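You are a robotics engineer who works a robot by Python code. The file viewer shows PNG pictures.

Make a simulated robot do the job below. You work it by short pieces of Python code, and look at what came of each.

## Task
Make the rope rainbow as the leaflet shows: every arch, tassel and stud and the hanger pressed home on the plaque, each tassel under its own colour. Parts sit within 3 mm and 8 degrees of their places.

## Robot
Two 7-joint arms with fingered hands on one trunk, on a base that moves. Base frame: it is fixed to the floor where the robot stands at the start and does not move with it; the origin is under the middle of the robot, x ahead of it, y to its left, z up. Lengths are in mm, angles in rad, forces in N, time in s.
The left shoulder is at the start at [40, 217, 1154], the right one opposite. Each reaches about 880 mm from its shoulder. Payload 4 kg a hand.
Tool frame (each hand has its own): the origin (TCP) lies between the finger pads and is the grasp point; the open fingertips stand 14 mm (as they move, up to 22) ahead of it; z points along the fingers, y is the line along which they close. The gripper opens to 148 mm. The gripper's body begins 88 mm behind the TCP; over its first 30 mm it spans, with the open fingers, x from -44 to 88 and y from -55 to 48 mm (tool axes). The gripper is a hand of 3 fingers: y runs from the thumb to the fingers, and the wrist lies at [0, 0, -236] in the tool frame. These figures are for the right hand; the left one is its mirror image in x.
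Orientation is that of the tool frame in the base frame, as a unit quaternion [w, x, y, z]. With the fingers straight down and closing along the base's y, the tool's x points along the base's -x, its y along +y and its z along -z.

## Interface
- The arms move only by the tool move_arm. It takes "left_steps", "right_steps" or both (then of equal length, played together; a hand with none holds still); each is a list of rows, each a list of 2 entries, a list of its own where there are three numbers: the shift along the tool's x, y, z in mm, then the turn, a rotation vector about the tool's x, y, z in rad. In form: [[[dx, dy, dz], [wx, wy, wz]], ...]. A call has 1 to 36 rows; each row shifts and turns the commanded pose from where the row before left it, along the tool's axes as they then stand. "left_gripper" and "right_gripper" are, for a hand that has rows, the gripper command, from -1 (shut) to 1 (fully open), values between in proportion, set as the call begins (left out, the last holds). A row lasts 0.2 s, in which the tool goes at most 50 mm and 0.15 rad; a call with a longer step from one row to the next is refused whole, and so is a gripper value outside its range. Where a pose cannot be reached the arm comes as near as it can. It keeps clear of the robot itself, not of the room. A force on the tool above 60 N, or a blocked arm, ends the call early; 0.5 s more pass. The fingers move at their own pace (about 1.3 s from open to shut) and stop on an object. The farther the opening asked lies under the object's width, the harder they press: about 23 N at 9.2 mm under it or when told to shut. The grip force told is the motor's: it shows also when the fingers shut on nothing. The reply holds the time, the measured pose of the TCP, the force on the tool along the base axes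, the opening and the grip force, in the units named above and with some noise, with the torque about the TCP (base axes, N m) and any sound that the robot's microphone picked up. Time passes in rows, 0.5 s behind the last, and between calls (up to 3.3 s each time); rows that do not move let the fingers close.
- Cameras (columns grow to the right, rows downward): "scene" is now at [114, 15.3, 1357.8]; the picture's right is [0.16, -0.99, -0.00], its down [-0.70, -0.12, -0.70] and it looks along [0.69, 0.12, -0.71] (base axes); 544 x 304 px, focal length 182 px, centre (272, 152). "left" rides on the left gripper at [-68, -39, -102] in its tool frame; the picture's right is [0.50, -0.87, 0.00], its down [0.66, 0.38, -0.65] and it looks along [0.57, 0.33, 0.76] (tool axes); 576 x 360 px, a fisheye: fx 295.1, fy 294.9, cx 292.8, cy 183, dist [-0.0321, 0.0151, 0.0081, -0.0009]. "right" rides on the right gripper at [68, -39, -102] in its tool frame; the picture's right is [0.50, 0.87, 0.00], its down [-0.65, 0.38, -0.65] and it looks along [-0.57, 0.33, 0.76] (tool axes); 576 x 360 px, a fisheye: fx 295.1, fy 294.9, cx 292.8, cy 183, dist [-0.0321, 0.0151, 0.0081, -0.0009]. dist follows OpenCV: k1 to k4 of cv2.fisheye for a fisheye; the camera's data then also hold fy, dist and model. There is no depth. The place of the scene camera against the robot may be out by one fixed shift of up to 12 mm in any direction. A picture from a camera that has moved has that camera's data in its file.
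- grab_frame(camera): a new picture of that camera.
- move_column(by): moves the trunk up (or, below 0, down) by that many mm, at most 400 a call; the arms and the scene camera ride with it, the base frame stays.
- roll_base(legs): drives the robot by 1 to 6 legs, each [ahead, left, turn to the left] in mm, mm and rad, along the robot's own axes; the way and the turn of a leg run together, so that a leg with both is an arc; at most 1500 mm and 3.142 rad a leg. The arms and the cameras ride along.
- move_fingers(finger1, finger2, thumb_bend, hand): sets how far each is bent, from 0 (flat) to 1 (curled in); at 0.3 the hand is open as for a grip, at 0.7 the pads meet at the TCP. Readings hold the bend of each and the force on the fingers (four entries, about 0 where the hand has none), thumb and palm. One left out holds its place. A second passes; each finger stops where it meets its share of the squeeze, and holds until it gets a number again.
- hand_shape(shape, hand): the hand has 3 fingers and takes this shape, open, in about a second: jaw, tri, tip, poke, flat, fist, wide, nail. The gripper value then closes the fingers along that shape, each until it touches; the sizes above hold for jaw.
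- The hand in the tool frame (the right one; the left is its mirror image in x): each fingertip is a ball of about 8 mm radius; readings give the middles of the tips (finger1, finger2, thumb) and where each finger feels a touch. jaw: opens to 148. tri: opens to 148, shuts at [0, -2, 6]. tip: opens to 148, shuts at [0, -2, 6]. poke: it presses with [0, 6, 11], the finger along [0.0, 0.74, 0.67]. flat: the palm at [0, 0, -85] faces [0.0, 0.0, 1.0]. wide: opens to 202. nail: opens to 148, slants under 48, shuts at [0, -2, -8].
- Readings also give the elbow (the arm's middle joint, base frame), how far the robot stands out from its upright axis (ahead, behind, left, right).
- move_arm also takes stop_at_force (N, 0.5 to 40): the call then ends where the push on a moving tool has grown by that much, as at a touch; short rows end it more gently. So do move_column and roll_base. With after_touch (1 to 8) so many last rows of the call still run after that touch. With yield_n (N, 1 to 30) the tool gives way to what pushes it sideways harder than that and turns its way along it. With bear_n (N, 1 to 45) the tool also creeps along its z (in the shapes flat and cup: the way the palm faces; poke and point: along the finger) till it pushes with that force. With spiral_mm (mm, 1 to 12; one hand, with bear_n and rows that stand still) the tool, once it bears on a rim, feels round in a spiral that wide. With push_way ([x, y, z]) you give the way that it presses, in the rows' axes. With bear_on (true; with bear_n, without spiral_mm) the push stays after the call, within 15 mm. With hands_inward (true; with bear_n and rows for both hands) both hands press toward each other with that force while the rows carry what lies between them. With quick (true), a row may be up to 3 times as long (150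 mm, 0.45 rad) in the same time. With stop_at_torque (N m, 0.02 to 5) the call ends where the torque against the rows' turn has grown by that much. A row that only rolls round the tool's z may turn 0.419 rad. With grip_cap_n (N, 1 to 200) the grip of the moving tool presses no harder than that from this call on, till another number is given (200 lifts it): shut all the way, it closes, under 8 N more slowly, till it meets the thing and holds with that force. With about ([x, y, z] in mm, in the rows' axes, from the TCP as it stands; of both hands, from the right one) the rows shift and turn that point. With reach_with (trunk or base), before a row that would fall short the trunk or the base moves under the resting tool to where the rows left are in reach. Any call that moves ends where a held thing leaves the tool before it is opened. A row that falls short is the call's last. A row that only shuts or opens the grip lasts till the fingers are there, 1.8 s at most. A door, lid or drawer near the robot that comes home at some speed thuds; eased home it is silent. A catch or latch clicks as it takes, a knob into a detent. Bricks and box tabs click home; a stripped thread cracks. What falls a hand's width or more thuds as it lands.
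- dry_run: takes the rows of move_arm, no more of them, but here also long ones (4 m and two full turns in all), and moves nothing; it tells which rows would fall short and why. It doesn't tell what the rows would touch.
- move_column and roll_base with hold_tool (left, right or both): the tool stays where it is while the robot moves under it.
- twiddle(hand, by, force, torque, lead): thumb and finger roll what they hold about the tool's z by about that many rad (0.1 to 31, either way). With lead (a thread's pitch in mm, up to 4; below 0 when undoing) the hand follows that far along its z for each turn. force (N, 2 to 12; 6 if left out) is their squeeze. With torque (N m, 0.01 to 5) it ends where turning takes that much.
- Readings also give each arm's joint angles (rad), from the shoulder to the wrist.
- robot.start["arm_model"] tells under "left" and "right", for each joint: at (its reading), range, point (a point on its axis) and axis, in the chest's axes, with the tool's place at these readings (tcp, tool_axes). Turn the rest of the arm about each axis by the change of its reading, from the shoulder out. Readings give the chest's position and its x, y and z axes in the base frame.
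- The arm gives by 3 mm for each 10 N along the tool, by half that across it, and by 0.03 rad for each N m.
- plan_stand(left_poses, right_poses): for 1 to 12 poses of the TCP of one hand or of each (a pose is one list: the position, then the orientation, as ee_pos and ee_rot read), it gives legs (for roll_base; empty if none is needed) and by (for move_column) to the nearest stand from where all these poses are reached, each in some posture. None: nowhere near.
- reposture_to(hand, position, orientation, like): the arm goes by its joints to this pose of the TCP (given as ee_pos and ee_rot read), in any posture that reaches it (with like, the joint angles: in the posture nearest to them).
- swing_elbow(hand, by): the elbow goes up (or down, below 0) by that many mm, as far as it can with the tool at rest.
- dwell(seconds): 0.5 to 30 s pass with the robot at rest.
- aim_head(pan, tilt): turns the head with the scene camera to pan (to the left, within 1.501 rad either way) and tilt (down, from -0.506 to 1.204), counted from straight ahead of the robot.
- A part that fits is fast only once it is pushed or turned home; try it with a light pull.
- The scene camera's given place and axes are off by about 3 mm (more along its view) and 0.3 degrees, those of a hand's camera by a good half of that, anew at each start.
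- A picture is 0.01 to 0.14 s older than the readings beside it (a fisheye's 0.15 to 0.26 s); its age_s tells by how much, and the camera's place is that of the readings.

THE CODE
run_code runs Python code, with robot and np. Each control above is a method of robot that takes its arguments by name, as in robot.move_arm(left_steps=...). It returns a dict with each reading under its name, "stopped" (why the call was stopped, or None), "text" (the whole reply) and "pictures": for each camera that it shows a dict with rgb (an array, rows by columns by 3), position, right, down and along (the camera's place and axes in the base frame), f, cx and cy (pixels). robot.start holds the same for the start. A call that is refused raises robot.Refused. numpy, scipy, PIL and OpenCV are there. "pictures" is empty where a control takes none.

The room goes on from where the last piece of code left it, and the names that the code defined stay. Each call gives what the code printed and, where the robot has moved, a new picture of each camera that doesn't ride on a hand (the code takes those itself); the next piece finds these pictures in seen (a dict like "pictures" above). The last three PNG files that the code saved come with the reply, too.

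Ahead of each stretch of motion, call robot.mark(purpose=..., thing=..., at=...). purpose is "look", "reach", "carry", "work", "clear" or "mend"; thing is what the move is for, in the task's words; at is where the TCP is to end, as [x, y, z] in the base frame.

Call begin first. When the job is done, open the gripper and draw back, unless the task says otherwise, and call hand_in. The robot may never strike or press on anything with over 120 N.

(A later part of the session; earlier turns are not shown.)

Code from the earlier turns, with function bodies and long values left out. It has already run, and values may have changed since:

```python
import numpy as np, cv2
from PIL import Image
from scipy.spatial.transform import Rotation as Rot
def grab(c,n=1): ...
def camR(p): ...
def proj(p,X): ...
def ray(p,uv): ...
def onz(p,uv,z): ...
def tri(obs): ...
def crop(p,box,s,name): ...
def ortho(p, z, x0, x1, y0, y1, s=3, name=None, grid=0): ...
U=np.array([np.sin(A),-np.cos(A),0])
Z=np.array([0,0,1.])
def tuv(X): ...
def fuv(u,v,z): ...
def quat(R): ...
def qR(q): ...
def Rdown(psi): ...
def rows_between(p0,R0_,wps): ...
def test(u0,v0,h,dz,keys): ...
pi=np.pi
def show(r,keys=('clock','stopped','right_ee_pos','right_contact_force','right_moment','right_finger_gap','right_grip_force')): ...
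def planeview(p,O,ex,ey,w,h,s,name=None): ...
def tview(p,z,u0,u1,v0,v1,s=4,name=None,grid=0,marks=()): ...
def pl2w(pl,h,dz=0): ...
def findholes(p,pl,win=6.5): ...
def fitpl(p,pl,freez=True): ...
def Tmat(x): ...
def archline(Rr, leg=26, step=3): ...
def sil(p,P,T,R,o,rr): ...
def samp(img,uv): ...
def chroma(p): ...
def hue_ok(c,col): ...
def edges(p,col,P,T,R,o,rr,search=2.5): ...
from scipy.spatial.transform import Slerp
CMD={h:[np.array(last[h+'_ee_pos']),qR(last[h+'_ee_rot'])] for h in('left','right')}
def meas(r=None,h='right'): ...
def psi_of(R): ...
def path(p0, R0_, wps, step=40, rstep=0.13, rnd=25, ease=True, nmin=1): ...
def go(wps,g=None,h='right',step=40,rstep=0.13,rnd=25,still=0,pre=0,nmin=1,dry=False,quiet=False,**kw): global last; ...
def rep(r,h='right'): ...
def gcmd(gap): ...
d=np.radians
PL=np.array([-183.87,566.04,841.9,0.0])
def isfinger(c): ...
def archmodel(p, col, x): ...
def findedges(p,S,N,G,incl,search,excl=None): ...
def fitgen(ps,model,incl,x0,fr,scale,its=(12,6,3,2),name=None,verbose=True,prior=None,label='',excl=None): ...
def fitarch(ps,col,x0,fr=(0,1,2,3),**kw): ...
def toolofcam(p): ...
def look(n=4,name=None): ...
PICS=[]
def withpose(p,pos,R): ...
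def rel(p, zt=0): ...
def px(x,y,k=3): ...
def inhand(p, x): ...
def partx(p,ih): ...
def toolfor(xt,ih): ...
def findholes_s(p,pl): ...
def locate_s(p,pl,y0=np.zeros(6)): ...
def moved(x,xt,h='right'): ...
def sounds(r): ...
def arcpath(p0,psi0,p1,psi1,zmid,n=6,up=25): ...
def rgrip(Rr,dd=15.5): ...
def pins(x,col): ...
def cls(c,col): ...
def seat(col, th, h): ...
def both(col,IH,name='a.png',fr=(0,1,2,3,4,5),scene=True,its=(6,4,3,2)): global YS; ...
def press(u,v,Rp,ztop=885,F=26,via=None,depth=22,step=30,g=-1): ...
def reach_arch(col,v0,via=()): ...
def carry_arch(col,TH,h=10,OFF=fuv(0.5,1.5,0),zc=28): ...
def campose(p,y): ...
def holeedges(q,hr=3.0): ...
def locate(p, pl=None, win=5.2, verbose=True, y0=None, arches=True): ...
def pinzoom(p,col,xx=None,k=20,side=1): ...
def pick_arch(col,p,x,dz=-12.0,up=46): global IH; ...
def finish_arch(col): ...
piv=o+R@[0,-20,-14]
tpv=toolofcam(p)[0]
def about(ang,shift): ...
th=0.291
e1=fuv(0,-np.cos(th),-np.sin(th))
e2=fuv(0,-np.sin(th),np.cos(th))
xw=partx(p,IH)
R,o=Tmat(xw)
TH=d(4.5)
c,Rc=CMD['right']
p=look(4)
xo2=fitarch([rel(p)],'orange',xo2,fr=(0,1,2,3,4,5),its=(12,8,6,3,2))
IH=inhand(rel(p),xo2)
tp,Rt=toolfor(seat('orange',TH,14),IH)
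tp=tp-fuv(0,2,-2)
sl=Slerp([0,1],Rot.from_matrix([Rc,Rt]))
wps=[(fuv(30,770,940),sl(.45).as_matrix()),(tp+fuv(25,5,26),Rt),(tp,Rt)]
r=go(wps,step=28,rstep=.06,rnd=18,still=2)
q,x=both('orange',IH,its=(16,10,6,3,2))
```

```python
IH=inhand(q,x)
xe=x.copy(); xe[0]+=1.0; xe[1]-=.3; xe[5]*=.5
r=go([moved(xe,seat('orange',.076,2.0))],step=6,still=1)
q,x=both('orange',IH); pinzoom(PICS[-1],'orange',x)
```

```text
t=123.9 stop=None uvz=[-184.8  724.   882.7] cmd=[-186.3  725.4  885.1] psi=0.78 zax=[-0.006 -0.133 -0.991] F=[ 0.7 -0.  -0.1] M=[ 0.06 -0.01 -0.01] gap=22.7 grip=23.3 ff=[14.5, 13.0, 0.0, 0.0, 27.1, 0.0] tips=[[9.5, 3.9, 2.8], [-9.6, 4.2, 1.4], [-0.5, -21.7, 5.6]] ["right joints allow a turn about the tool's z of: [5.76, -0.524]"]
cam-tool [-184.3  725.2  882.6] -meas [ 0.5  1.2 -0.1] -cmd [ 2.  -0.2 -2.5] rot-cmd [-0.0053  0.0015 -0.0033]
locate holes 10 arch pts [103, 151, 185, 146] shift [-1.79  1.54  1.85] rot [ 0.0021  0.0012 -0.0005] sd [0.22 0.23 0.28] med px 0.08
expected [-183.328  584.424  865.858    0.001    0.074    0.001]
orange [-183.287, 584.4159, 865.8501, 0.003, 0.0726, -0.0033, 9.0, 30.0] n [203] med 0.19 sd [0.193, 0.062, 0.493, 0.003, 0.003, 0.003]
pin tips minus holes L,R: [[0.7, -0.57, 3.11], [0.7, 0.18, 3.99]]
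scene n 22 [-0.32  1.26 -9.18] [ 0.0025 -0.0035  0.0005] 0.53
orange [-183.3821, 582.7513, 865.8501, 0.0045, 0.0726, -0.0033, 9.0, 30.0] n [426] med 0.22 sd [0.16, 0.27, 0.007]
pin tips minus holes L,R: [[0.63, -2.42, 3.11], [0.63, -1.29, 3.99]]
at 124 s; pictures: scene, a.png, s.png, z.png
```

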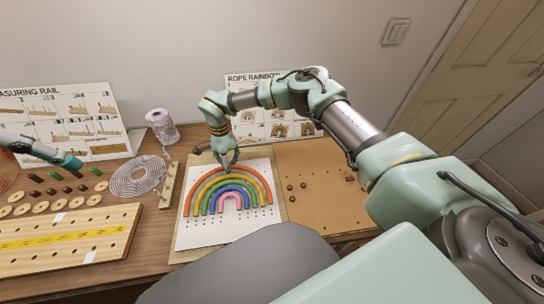

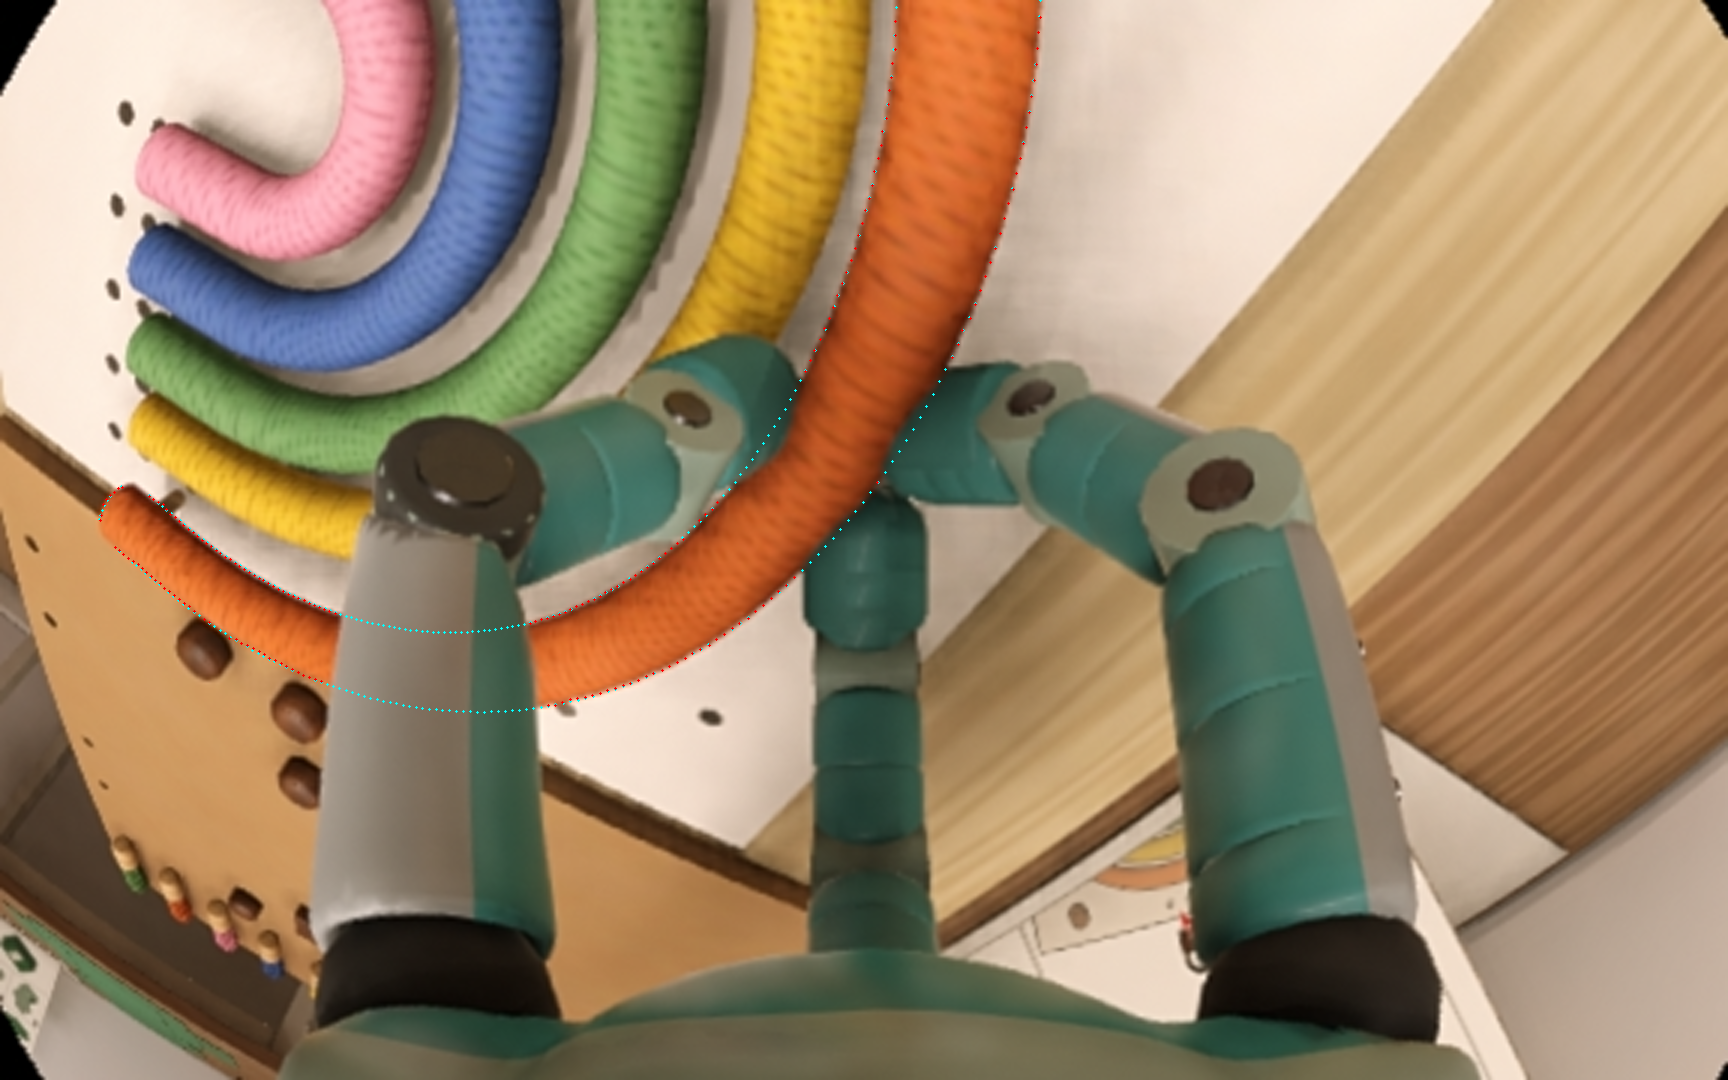

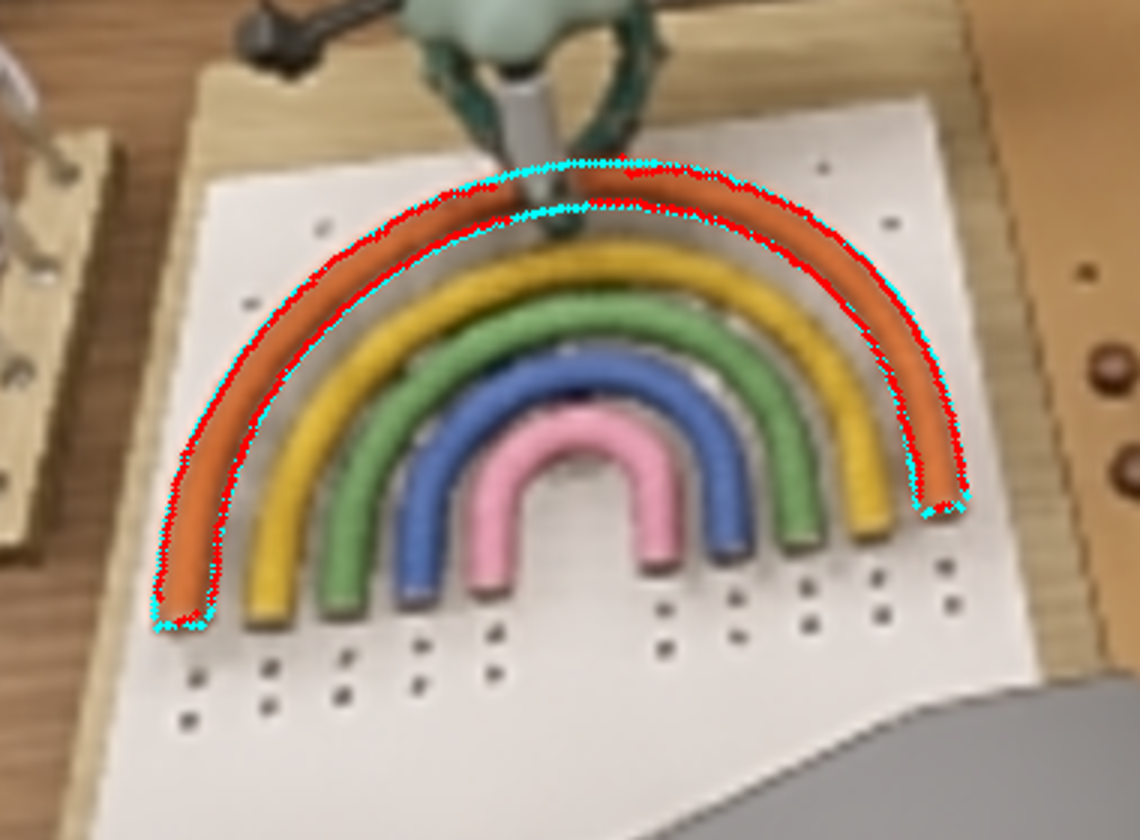

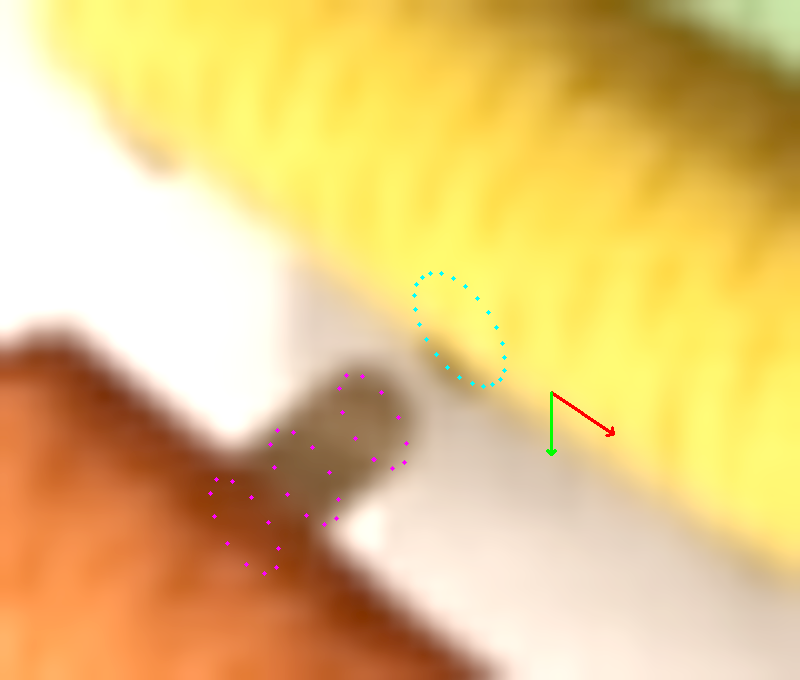

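```python
IH=inhand(q,x)
c,Rc=CMD['right']; Rn=Rot.from_rotvec([0,0,-.002]).as_matrix()@Rc
p1=c+fuv(-.65+.3,.35,-1.5)
r=go([(p1,Rn),(p1+fuv(0,.4,-9.3),Rn)],step=2.5,rnd=0,stop_at_force=4)
q,x=both('orange',IH,scene=False,its=(12,8,4,3,2)); pinzoom(PICS[-1],'orange',x)
```

```text
t=125.5 stop=None uvz=[-185.8  724.6  870.4] cmd=[-186.7  726.1  874.3] psi=0.77 zax=[-0.004 -0.135 -0.991] F=[ 1.  -0.5 -0.1] M=[ 0.04 -0.02 -0.01] gap=22.7 grip=23.0 ff=[14.1, 13.2, 0.0, 0.0, 27.1, 0.0] tips=[[9.3, 4.0, 3.4], [-9.6, 4.2, 1.4], [0.9, -21.1, 6.4]] ["right joints allow a turn about the tool's z of: [5.76, -0.524]"]
cam-tool [-183.2  726.   871.5] -meas [2.6 1.4 1.1] -cmd [ 3.5 -0.1 -2.9] rot-cmd [-0.0045  0.0011 -0.004 ]
locate holes 9 arch pts [102, 152, 180, 131] shift [-3.79  1.66  1.71] rot [ 0.0017 -0.      0.002 ] sd [0.19 0.16 0.22] med px 0.09
expected [-184.058  585.507  854.575    0.003    0.073   -0.005]
orange [-184.4068, 585.4442, 857.6513, 0.0025, 0.0518, -0.0143, 9.0, 30.0] n [210] med 0.18 sd [0.195, 0.066, 0.504, 0.002, 0.004, 0.004]
pin tips minus holes L,R: [[-0.2, 0.18, -6.17], [-0.23, 0.65, -2.35]]
at 125 s; pictures: scene, a.png, z.png
```

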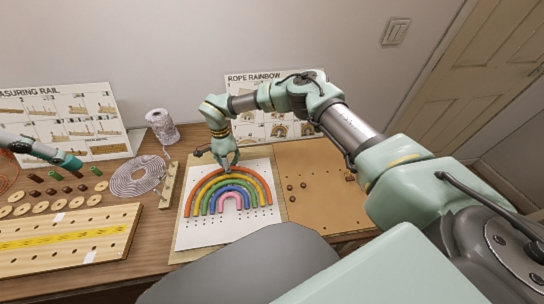

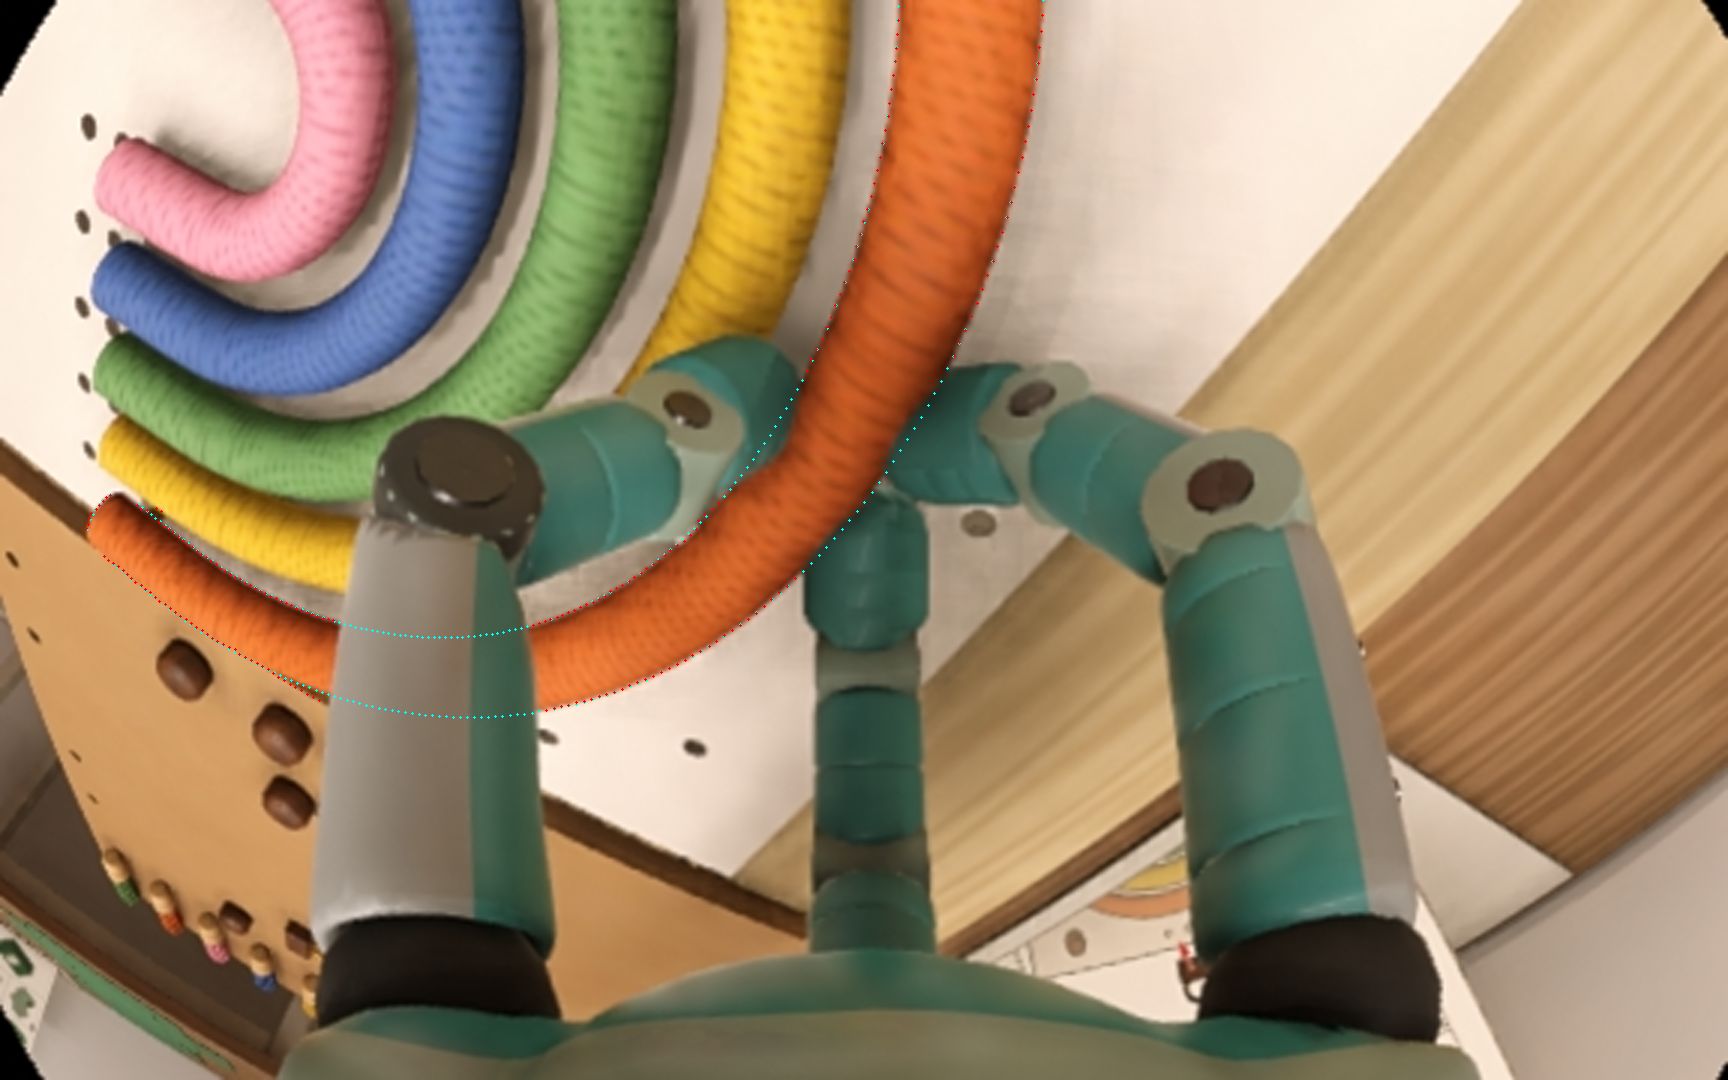

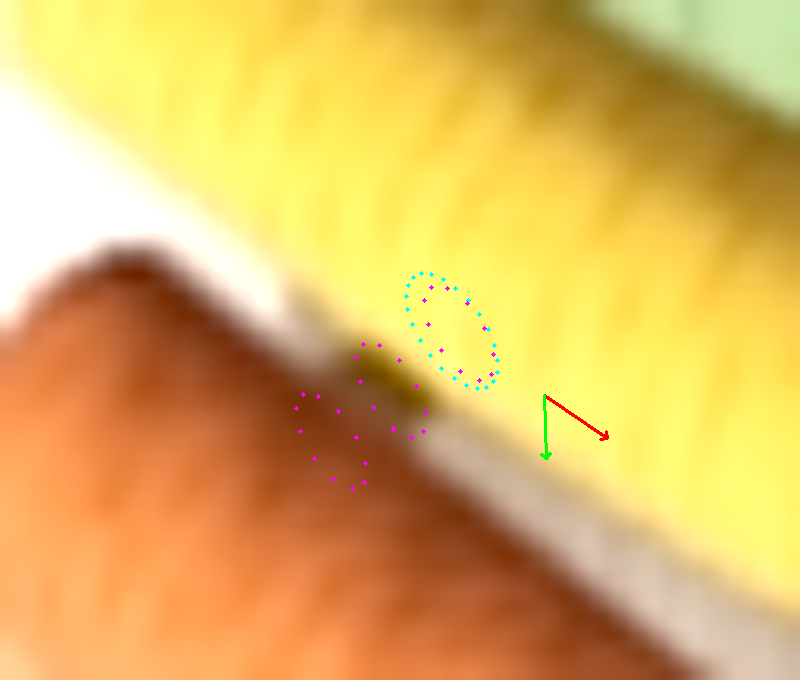

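```python
c,Rc=CMD['right']; Rn=Rot.from_rotvec(U*.015).as_matrix()@Rc
r=go([(c+fuv(.5,-1.0,-1.2),Rn)],step=2,rnd=0)
q,x=both('orange',inhand(q,x),scene=False,its=(8,4,3,2))
P=pins(x,'orange')
if (P[:,2]-PL[2]).max()<-2: finish_arch('orange')
```

```text
t=126.0 stop=None uvz=[-185.2  724.2  870.5] cmd=[-186.2  725.1  873.1] psi=0.92 zax=[-0.    -0.127 -0.992] F=[ 0.3  1.3 -1.3] M=[-0.03  0.02  0.01] gap=22.3 grip=22.9 ff=[14.9, 13.5, 0.1, 0.1, 26.9, 0.0] tips=[[9.3, 4.0, 3.4], [-10.0, 3.7, 2.7], [0.9, -21.1, 6.4]] ["right joints allow a turn about the tool's z of: [5.76, -0.524]"]
cam-tool [-184.7  723.7  870.4] -meas [ 0.5 -0.6 -0.1] -cmd [ 1.5 -1.5 -2.7] rot-cmd [-0.0117 -0.0014 -0.0014]
locate holes 9 arch pts [104, 151, 174, 131] shift [-2.09  4.74  1.72] rot [-0.0058  0.003   0.0001] sd [0.19 0.17 0.2 ] med px 0.09
expected [-184.41   585.264  856.181    0.003    0.052   -0.014]
orange [-184.545, 585.2929, 856.7416, 0.0059, 0.0488, -0.0108, 9.0, 30.0] n [206] med 0.18 sd [0.193, 0.063, 0.546, 0.002, 0.004, 0.004]
pin tips minus holes L,R: [[-0.35, -0.51, -6.56], [-0.37, 0.92, -3.66]]
pin tips minus holes L,R: [[-0.35, -0.51, -6.56], [-0.37, 0.92, -3.66]]
[]
cam-tool [-158.4  707.1  891.3] -meas [2.3 1.  0.7] -cmd [ 2.8 -0.  -1.8] rot-cmd [-0.0068 -0.0009 -0.005 ]
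locate holes 13 arch pts [86, 137, 162, 134] shift [-2.73  0.87  0.17] rot [0.0007 0.002  0.0012] sd [0.18 0.18 0.16] med px 0.08
orange [-184.1552, 586.2316, 850.0896, -0.0013, -0.0035, -0.0038, 9.0, 30.0] n [186] med 0.09 sd [0.353, 0.154, 0.648, 0.002, 0.004, 0.006]
pin tips minus holes L,R: [[-0.24, 0.29, -11.25], [-0.24, -0.04, -10.23]]
press at [-51.3 567.2 879.6] F [0.2 0.4 3.7] stopped [] ['heard: snap'] t 133.2
cam-tool [-51.5 566.7 879.2] -meas [-0.1 -0.5 -0.4] -cmd [-0.1 -0.5 -0.4] rot-cmd [-0.0008 -0.0019 -0.0005]
locate holes 8 arch pts [21, 117, 177, 182] shift [-1.32  2.17 -0.35] rot [ 0.0021 -0.0014  0.0012] sd [0.18 0.21 0.19] med px 0.18
[-52.67204391 569.12909051 879.07842539]
orange [-183.87, 586.04, 858.0839, 0.0, -0.0265, 0.0486, 9.0, 30.0] n [106] med 0.32 sd [0.781, 0.005, 0.004]
pin tips minus holes L,R: [[-0.76, -0.32, 4.25], [-1.08, -0.67, -8.77]]
at 133 s; pictures: scene, a.png, b.png
```

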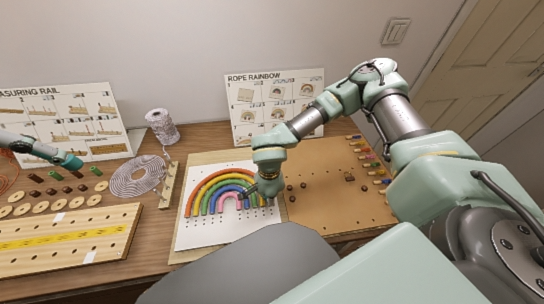

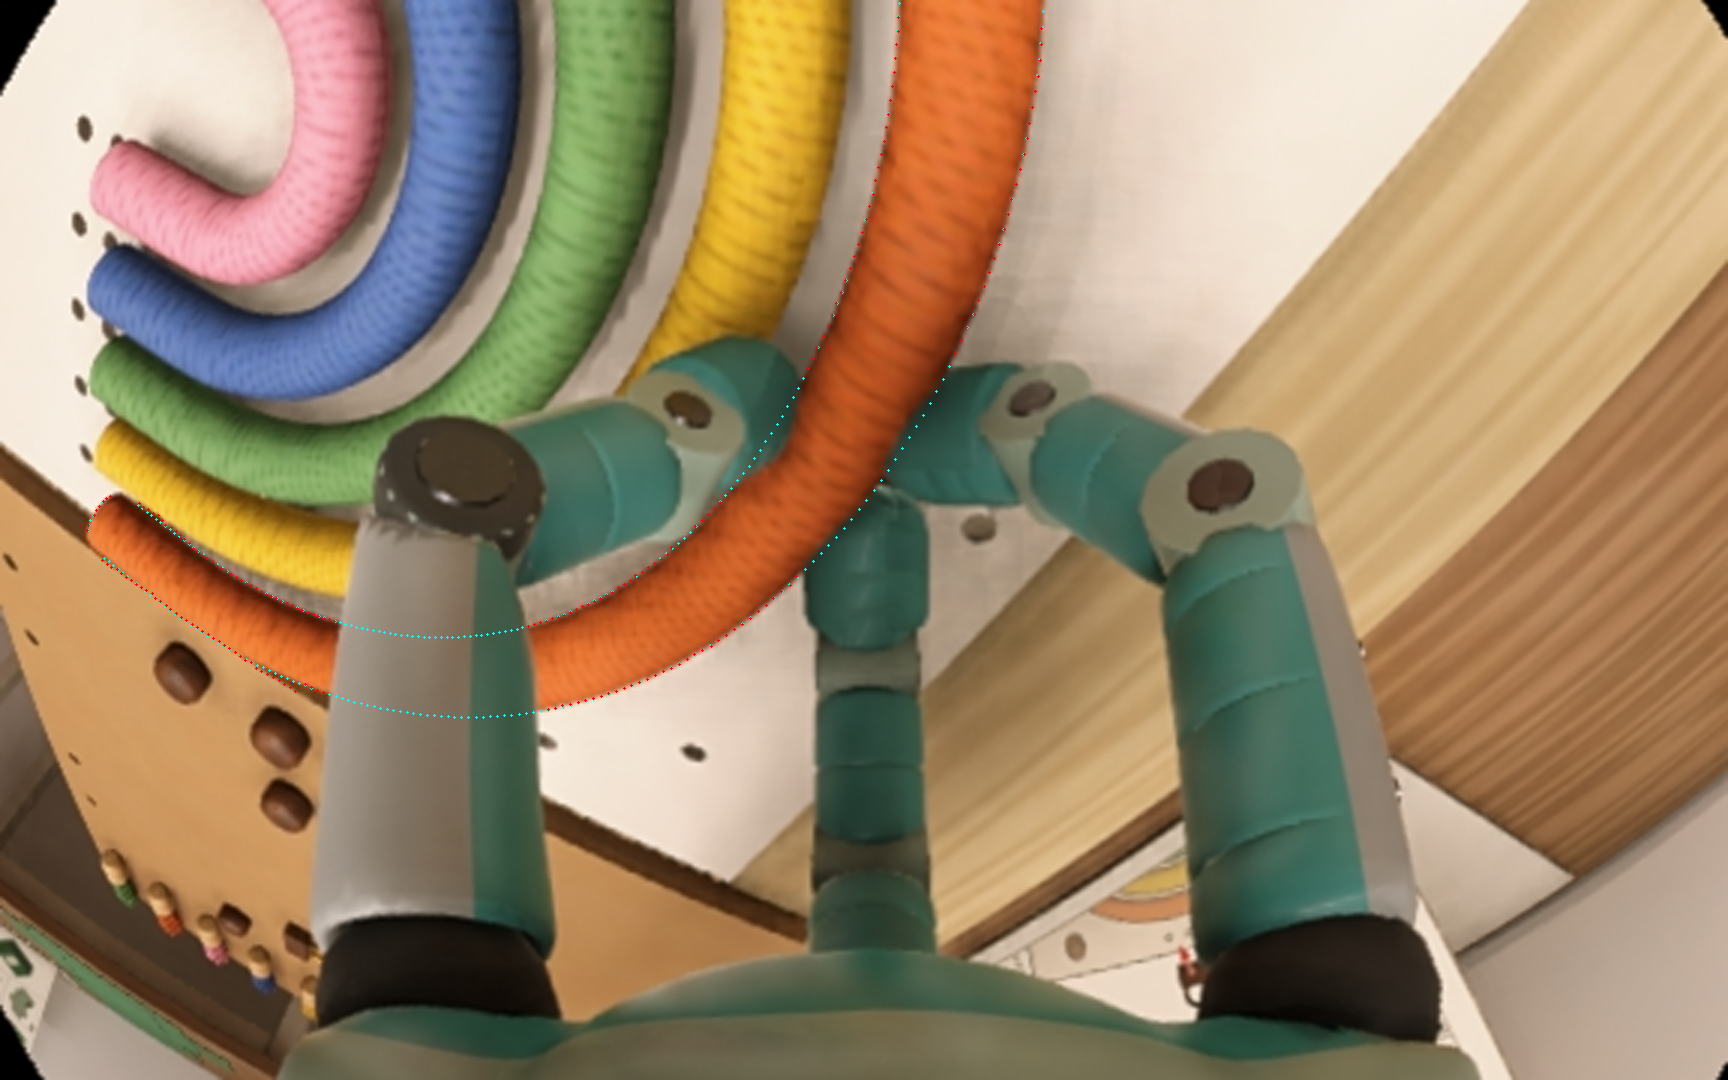

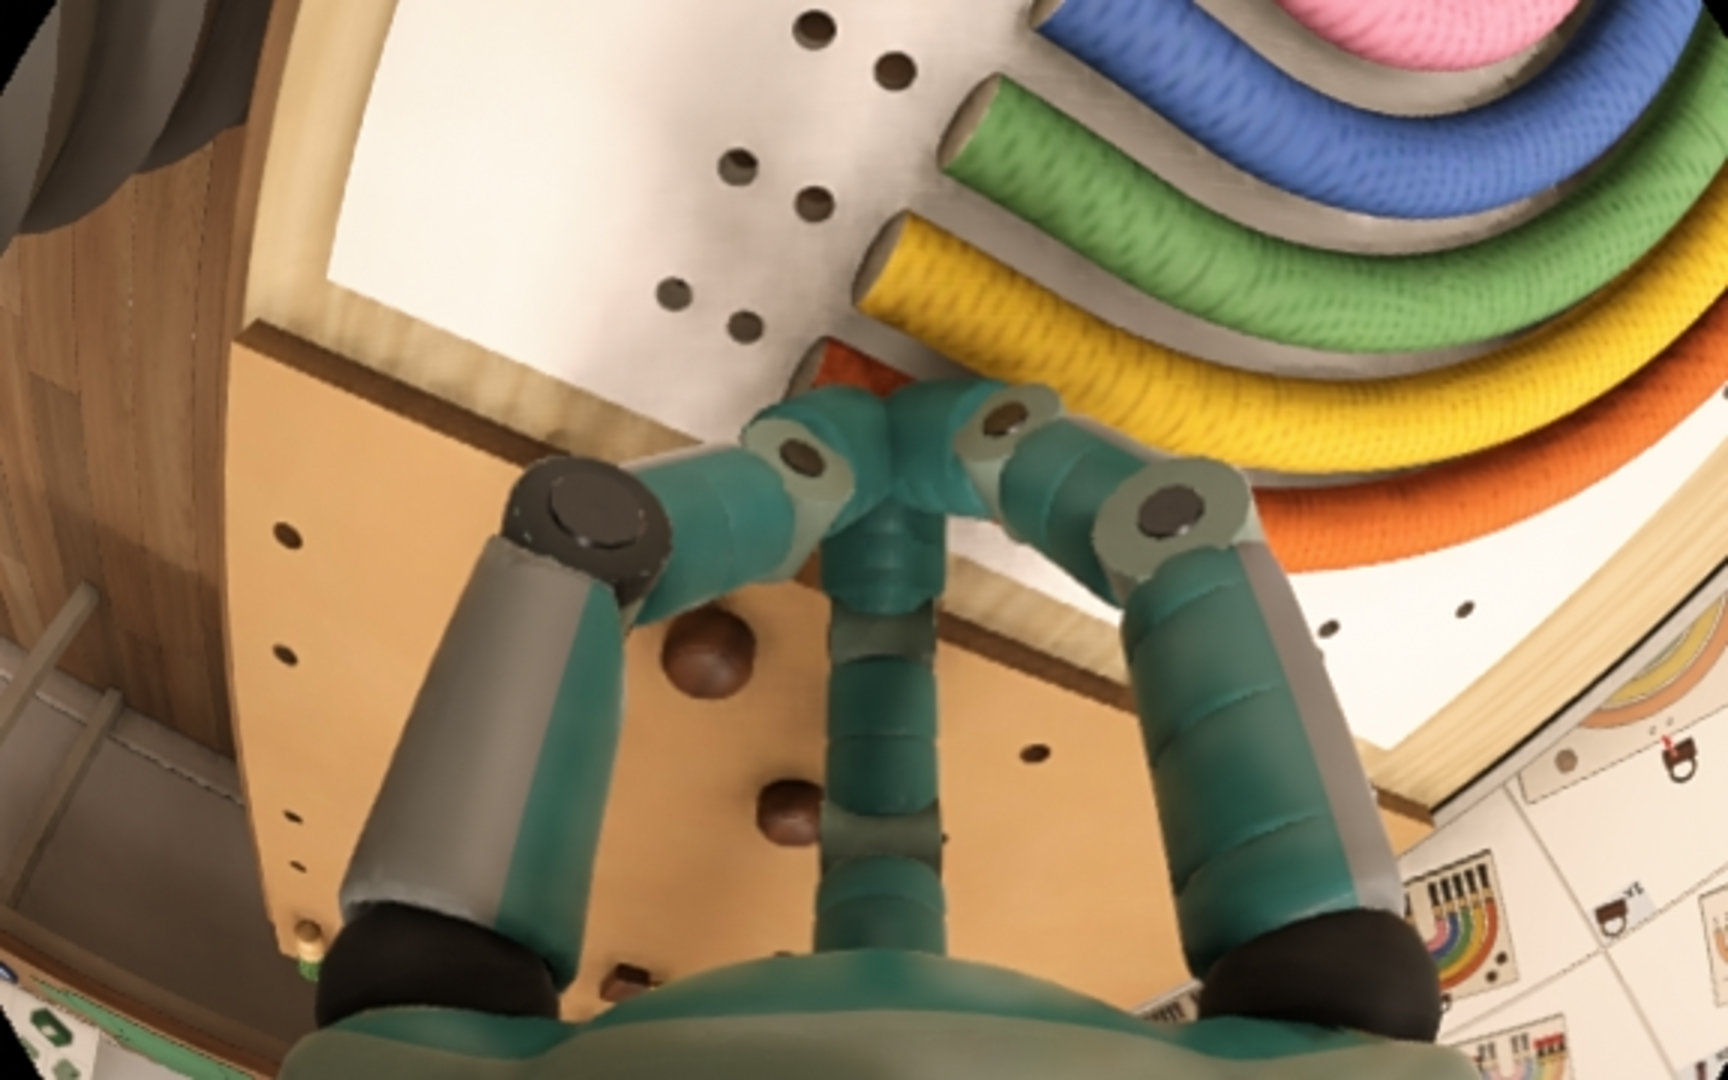

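```python
SEATED=['pink','blue','green','yellow','orange']
c,Rc=CMD['right']
hov=fuv(357,535,893)
wps=[(c+fuv(8,2,25),Rdown(d(352)))]+[(fuv(-43+400*f,567-32*f+45*np.sin(np.pi*f),905+18*np.sin(np.pi*f)-12*f),Rdown(d(352-172*f))) for f in np.linspace(.2,1,5)]
go(wps,rstep=.145,dry=True)
robot.mark(purpose='reach',thing='pink tassel',at=list(hov-Z*31))
r=go(wps,g=gcmd(14),rstep=.145,still=1)
r=robot.move_fingers(hand='right',finger1=.662,finger2=.662,thumb_bend=.581); last=r; rep(r); print(r['right_bend'])
T0=look(8,name='a.png')
tview(T0,846,320,440,440,640,6,'b.png',10);
```

```text
23 every row is in reach
right fingertips at the last pose, as now bent (base frame): [[616.0, -183.0, 885.0], [612.0, -174.0, 885.0], [622.0, -176.0, 885.0]]
t=138.6 stop=None uvz=[358.  534.9 889.5] cmd=[357. 535. 893.] psi=180.22 zax=[-0.004 -0.008 -1.   ] F=[-0.2 -0.6 -0.2] M=[ 0.   -0.02 -0.04] gap=15.5 grip=0.1 ff=[0.0, 0.0, 0.0, 0.0, 0.0, 0.1] tips=[[13.6, 8.9, 5.6], [-13.5, 8.1, 6.0], [-0.1, -14.4, 6.3]] ["right joints allow a turn about the tool's z of: [3.491, -3.142]"]
t=140.3 stop=None uvz=[358.3 534.4 890.5] cmd=[357. 535. 893.] psi=180.22 zax=[-0.004 -0.008 -1.   ] F=[-0.1 -0.7 -0.6] M=[-0.01  0.    0.02] gap=25.0 grip=0.1 ff=[0.0, 0.1, 0.1, 0.0, 0.0, 0.0] tips=[[13.6, 8.9, 5.6], [-13.5, 8.1, 6.0], [-0.5, -29.5, 6.1]] []
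[0.66, 0.66, 0.58]
cam-tool [356.8 534.5 892.7] -meas [-1.5  0.1  2.2] -cmd [-0.2 -0.5 -0.3] rot-cmd [-0.0104  0.0054  0.0049]
at 140 s; pictures: scene, a.png, b.png
```

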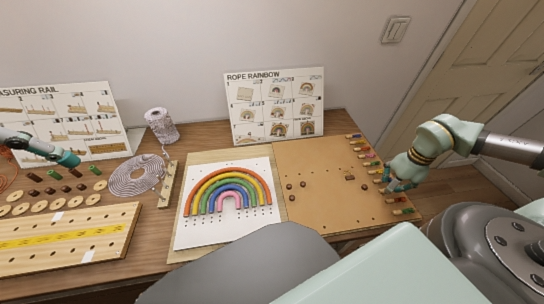

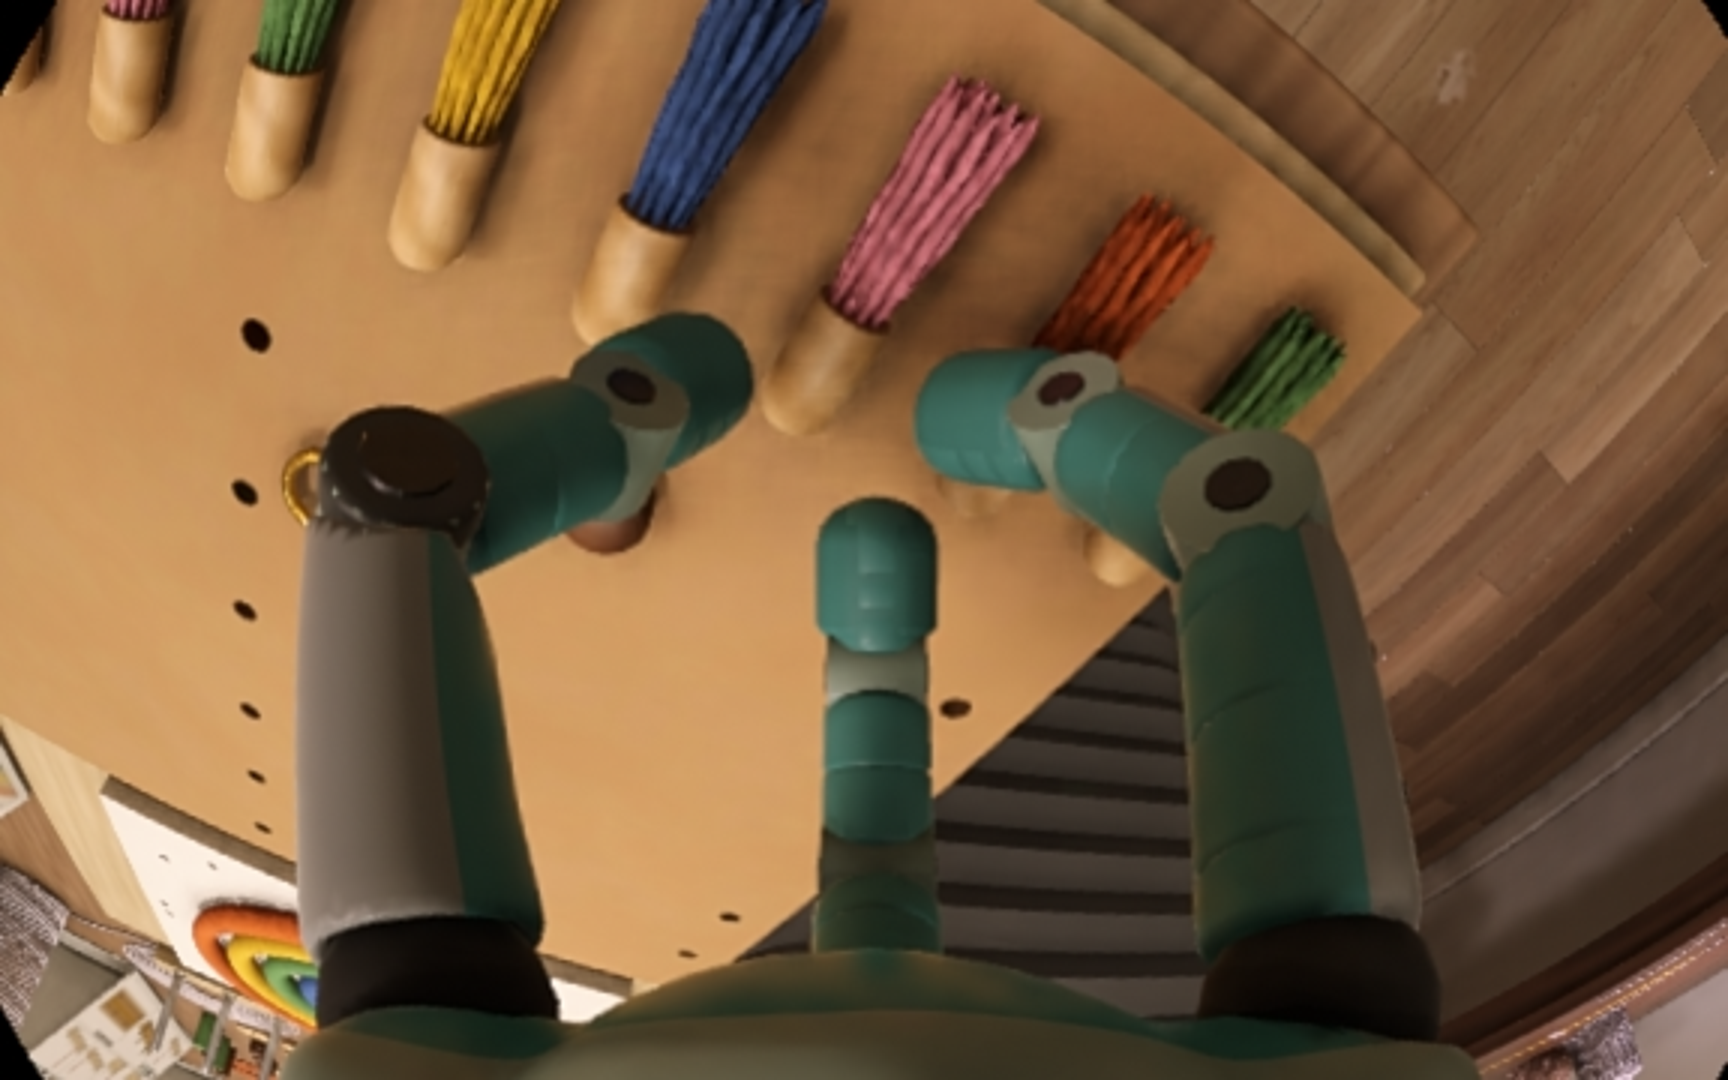

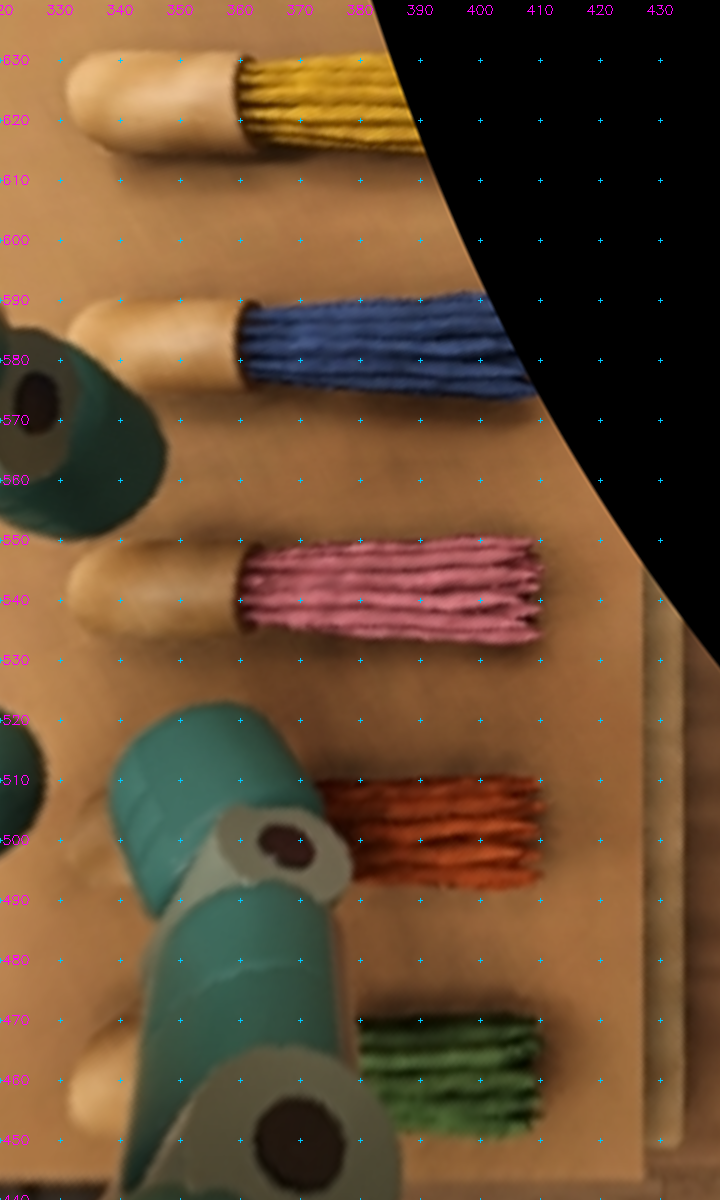

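```python
# tassel frame: origin at head centre on the axis, +y toward the head's top end, fringe along -y, z up; yaw=0 on the plaque, +90 deg in the tray
TP=dict(hl=13.,r0=7.3,rm=8.0,f0=6.3,f1=9.2,fl=59.)
def cone_sil(p,R,o,ys,rs):
    P=np.c_[0*ys,ys,0*ys]; T=np.tile([0,1.,0],(len(ys),1))
    W=P@R.T+o; Tw=T@R.T; dd=W-p['position']; n=np.cross(Tw,dd); L=np.linalg.norm(n,axis=1); n/=L[:,None]
    s=rs/L; dp=dd-Tw*(dd*Tw).sum(1)[:,None]; dp/=np.linalg.norm(dp,axis=1)[:,None]; c=np.sqrt(1-s**2)[:,None]
    C=proj(p,W); S=[];N=[]
    for sg in(1,-1):
        q=proj(p,W+rs[:,None]*(sg*n*c-dp*s[:,None])); tg=np.gradient(q,axis=0); nn=np.c_[tg[:,1],-tg[:,0]]; nn/=np.linalg.norm(nn,axis=1)[:,None]+1e-9
        nn*=np.sign(((q-C)*nn).sum(1))[:,None]; S.append(q);N.append(nn)
    return np.concatenate(S),np.concatenate(N)
def rim(p,R,o,y,rr,sgn,thr=.55):
    a=np.linspace(0,2*np.pi,48,endpoint=False); n3=np.c_[np.cos(a),0*a,np.sin(a)]
    W=(np.array([0,y,0])+rr*n3)@R.T+o; s=proj(p,W); s_in=proj(p,W-sgn*R[:,1]*2)
    vw=p['position']-W; vw-=np.outer(vw@R[:,1],R[:,1]); vw/=np.linalg.norm(vw,axis=1)[:,None]
    tg=np.roll(s,-1,0)-np.roll(s,1,0); nn=np.c_[tg[:,1],-tg[:,0]]; nn/=np.linalg.norm(nn,axis=1)[:,None]+1e-9
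    nn*=np.sign(((s-s_in)*nn).sum(1))[:,None]
    return s,nn,((n3@R.T)*vw).sum(1)>thr
def fringemodel(p,x):
    # x: u v z yaw pitch roll f0 f1 fl
    R,o=Tmat(x[:6]); ys=np.linspace(-19,-54,24); rs=x[6]+(x[7]-x[6])*(-ys-13)/46
    S,N=cone_sil(p,R,o,ys,rs); G=np.ones(len(S),bool)
    s,nn,g=rim(p,R,o,-13,x[6]*.97,1,.6)
    s2,n2,g2=rim(p,R,o,-x[8],x[7]*.8,-1,.3)
    return np.r_[S,s,s2],np.r_[N,nn,n2],np.r_[G,g,g2]
def drawt(p,x,im=None,k=3):
    if im is None: im=cv2.resize(p['rgb'],None,fx=k,fy=k,interpolation=cv2.INTER_CUBIC)
    R,o=Tmat(x[:6]); ys=np.linspace(-13,13,14); rs=TP['rm']-(TP['rm']-TP['r0'])*(ys/13)**2
    pts=[cone_sil(p,R,o,ys,rs)[0]]
    for y,sg in((13,1),(-13,-1)): s,_,g=rim(p,R,o,y,TP['r0'],sg,0); pts.append(s[g])
    S,N,G=fringemodel(p,np.r_[x[:6],TP['f0'],TP['f1'],TP['fl']]); pts.append(S[G])
    for q in np.concatenate(pts): cv2.circle(im,(int((q[0]+.5)*k),int((q[1]+.5)*k)),1,(0,255,255),-1)
    return im
def clsf(c,col):
    c=np.array(c,float)+2; R_,G,B=c[...,0],c[...,1],c[...,2]
    if col=='pink': return (B>0.8*G)&(R_>1.25*G)
    if col=='blue': return (B>1.0*G)&(B>1.05*R_)
    if col=='green': return (G>0.95*R_)&(B<0.78*G)
    if col=='yellow': return (B<0.36*G)&(G>0.58*R_)&(G<R_)
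    if col=='orange': return (G<0.5*R_)&(B<0.66*G)
TSC=[1,1,1,.01,.01,.01,1,1,1]
def fitfringe(ps,col,x0,fr=(0,1),**kw):
    x0=list(x0); x0=x0+[0,0,0,0,0,0,TP['f0'],TP['f1'],TP['fl']][len(x0):]
    return fitgen(ps,fringemodel,lambda c:clsf(c,col),x0,fr,TSC,label=col,**kw)
TCOL=['green','orange','pink','blue','yellow','green','pink','orange','yellow','blue']
im=None
for i in range(0,6):
    x=fitfringe([T0],TCOL[i],[350.5,462+40*i,848.5,pi/2],fr=(0,1,6,7,8) if i in(2,) else (0,1),its=(8,5,3))
    im=drawt(T0,x,im)
Image.fromarray(im).save('a.png')
```

```text
green [350.8559, 463.2256, 848.5, 1.5708, 0.0, 0.0, 6.3, 9.2, 59.0] n [42] med 0.68 sd [0.109, 0.23]
orange [351.2858, 503.0468, 848.5, 1.5708, 0.0, 0.0, 6.3, 9.2, 59.0] n [54] med 0.36 sd [0.151, 0.069]
pink [351.835, 542.3938, 848.5, 1.5708, 0.0, 0.0, 6.3227, 8.8472, 58.2942] n [79] med 0.34 sd [0.167, 0.053, 0.151, 0.114, 0.221]
blue [351.1281, 582.4564, 848.5, 1.5708, 0.0, 0.0, 6.3, 9.2, 59.0] n [58] med 0.51 sd [0.219, 0.059]
yellow [352.5152, 622.2541, 848.5, 1.5708, 0.0, 0.0, 6.3, 9.2, 59.0] n [22] med 0.14 sd [0.188, 0.083]
green [349.6819, 662.539, 848.5, 1.5708, 0.0, 0.0, 6.3, 9.2, 59.0] n [21] med 0.21 sd [0.106, 0.211]
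at 140 s; pictures: a.png
```

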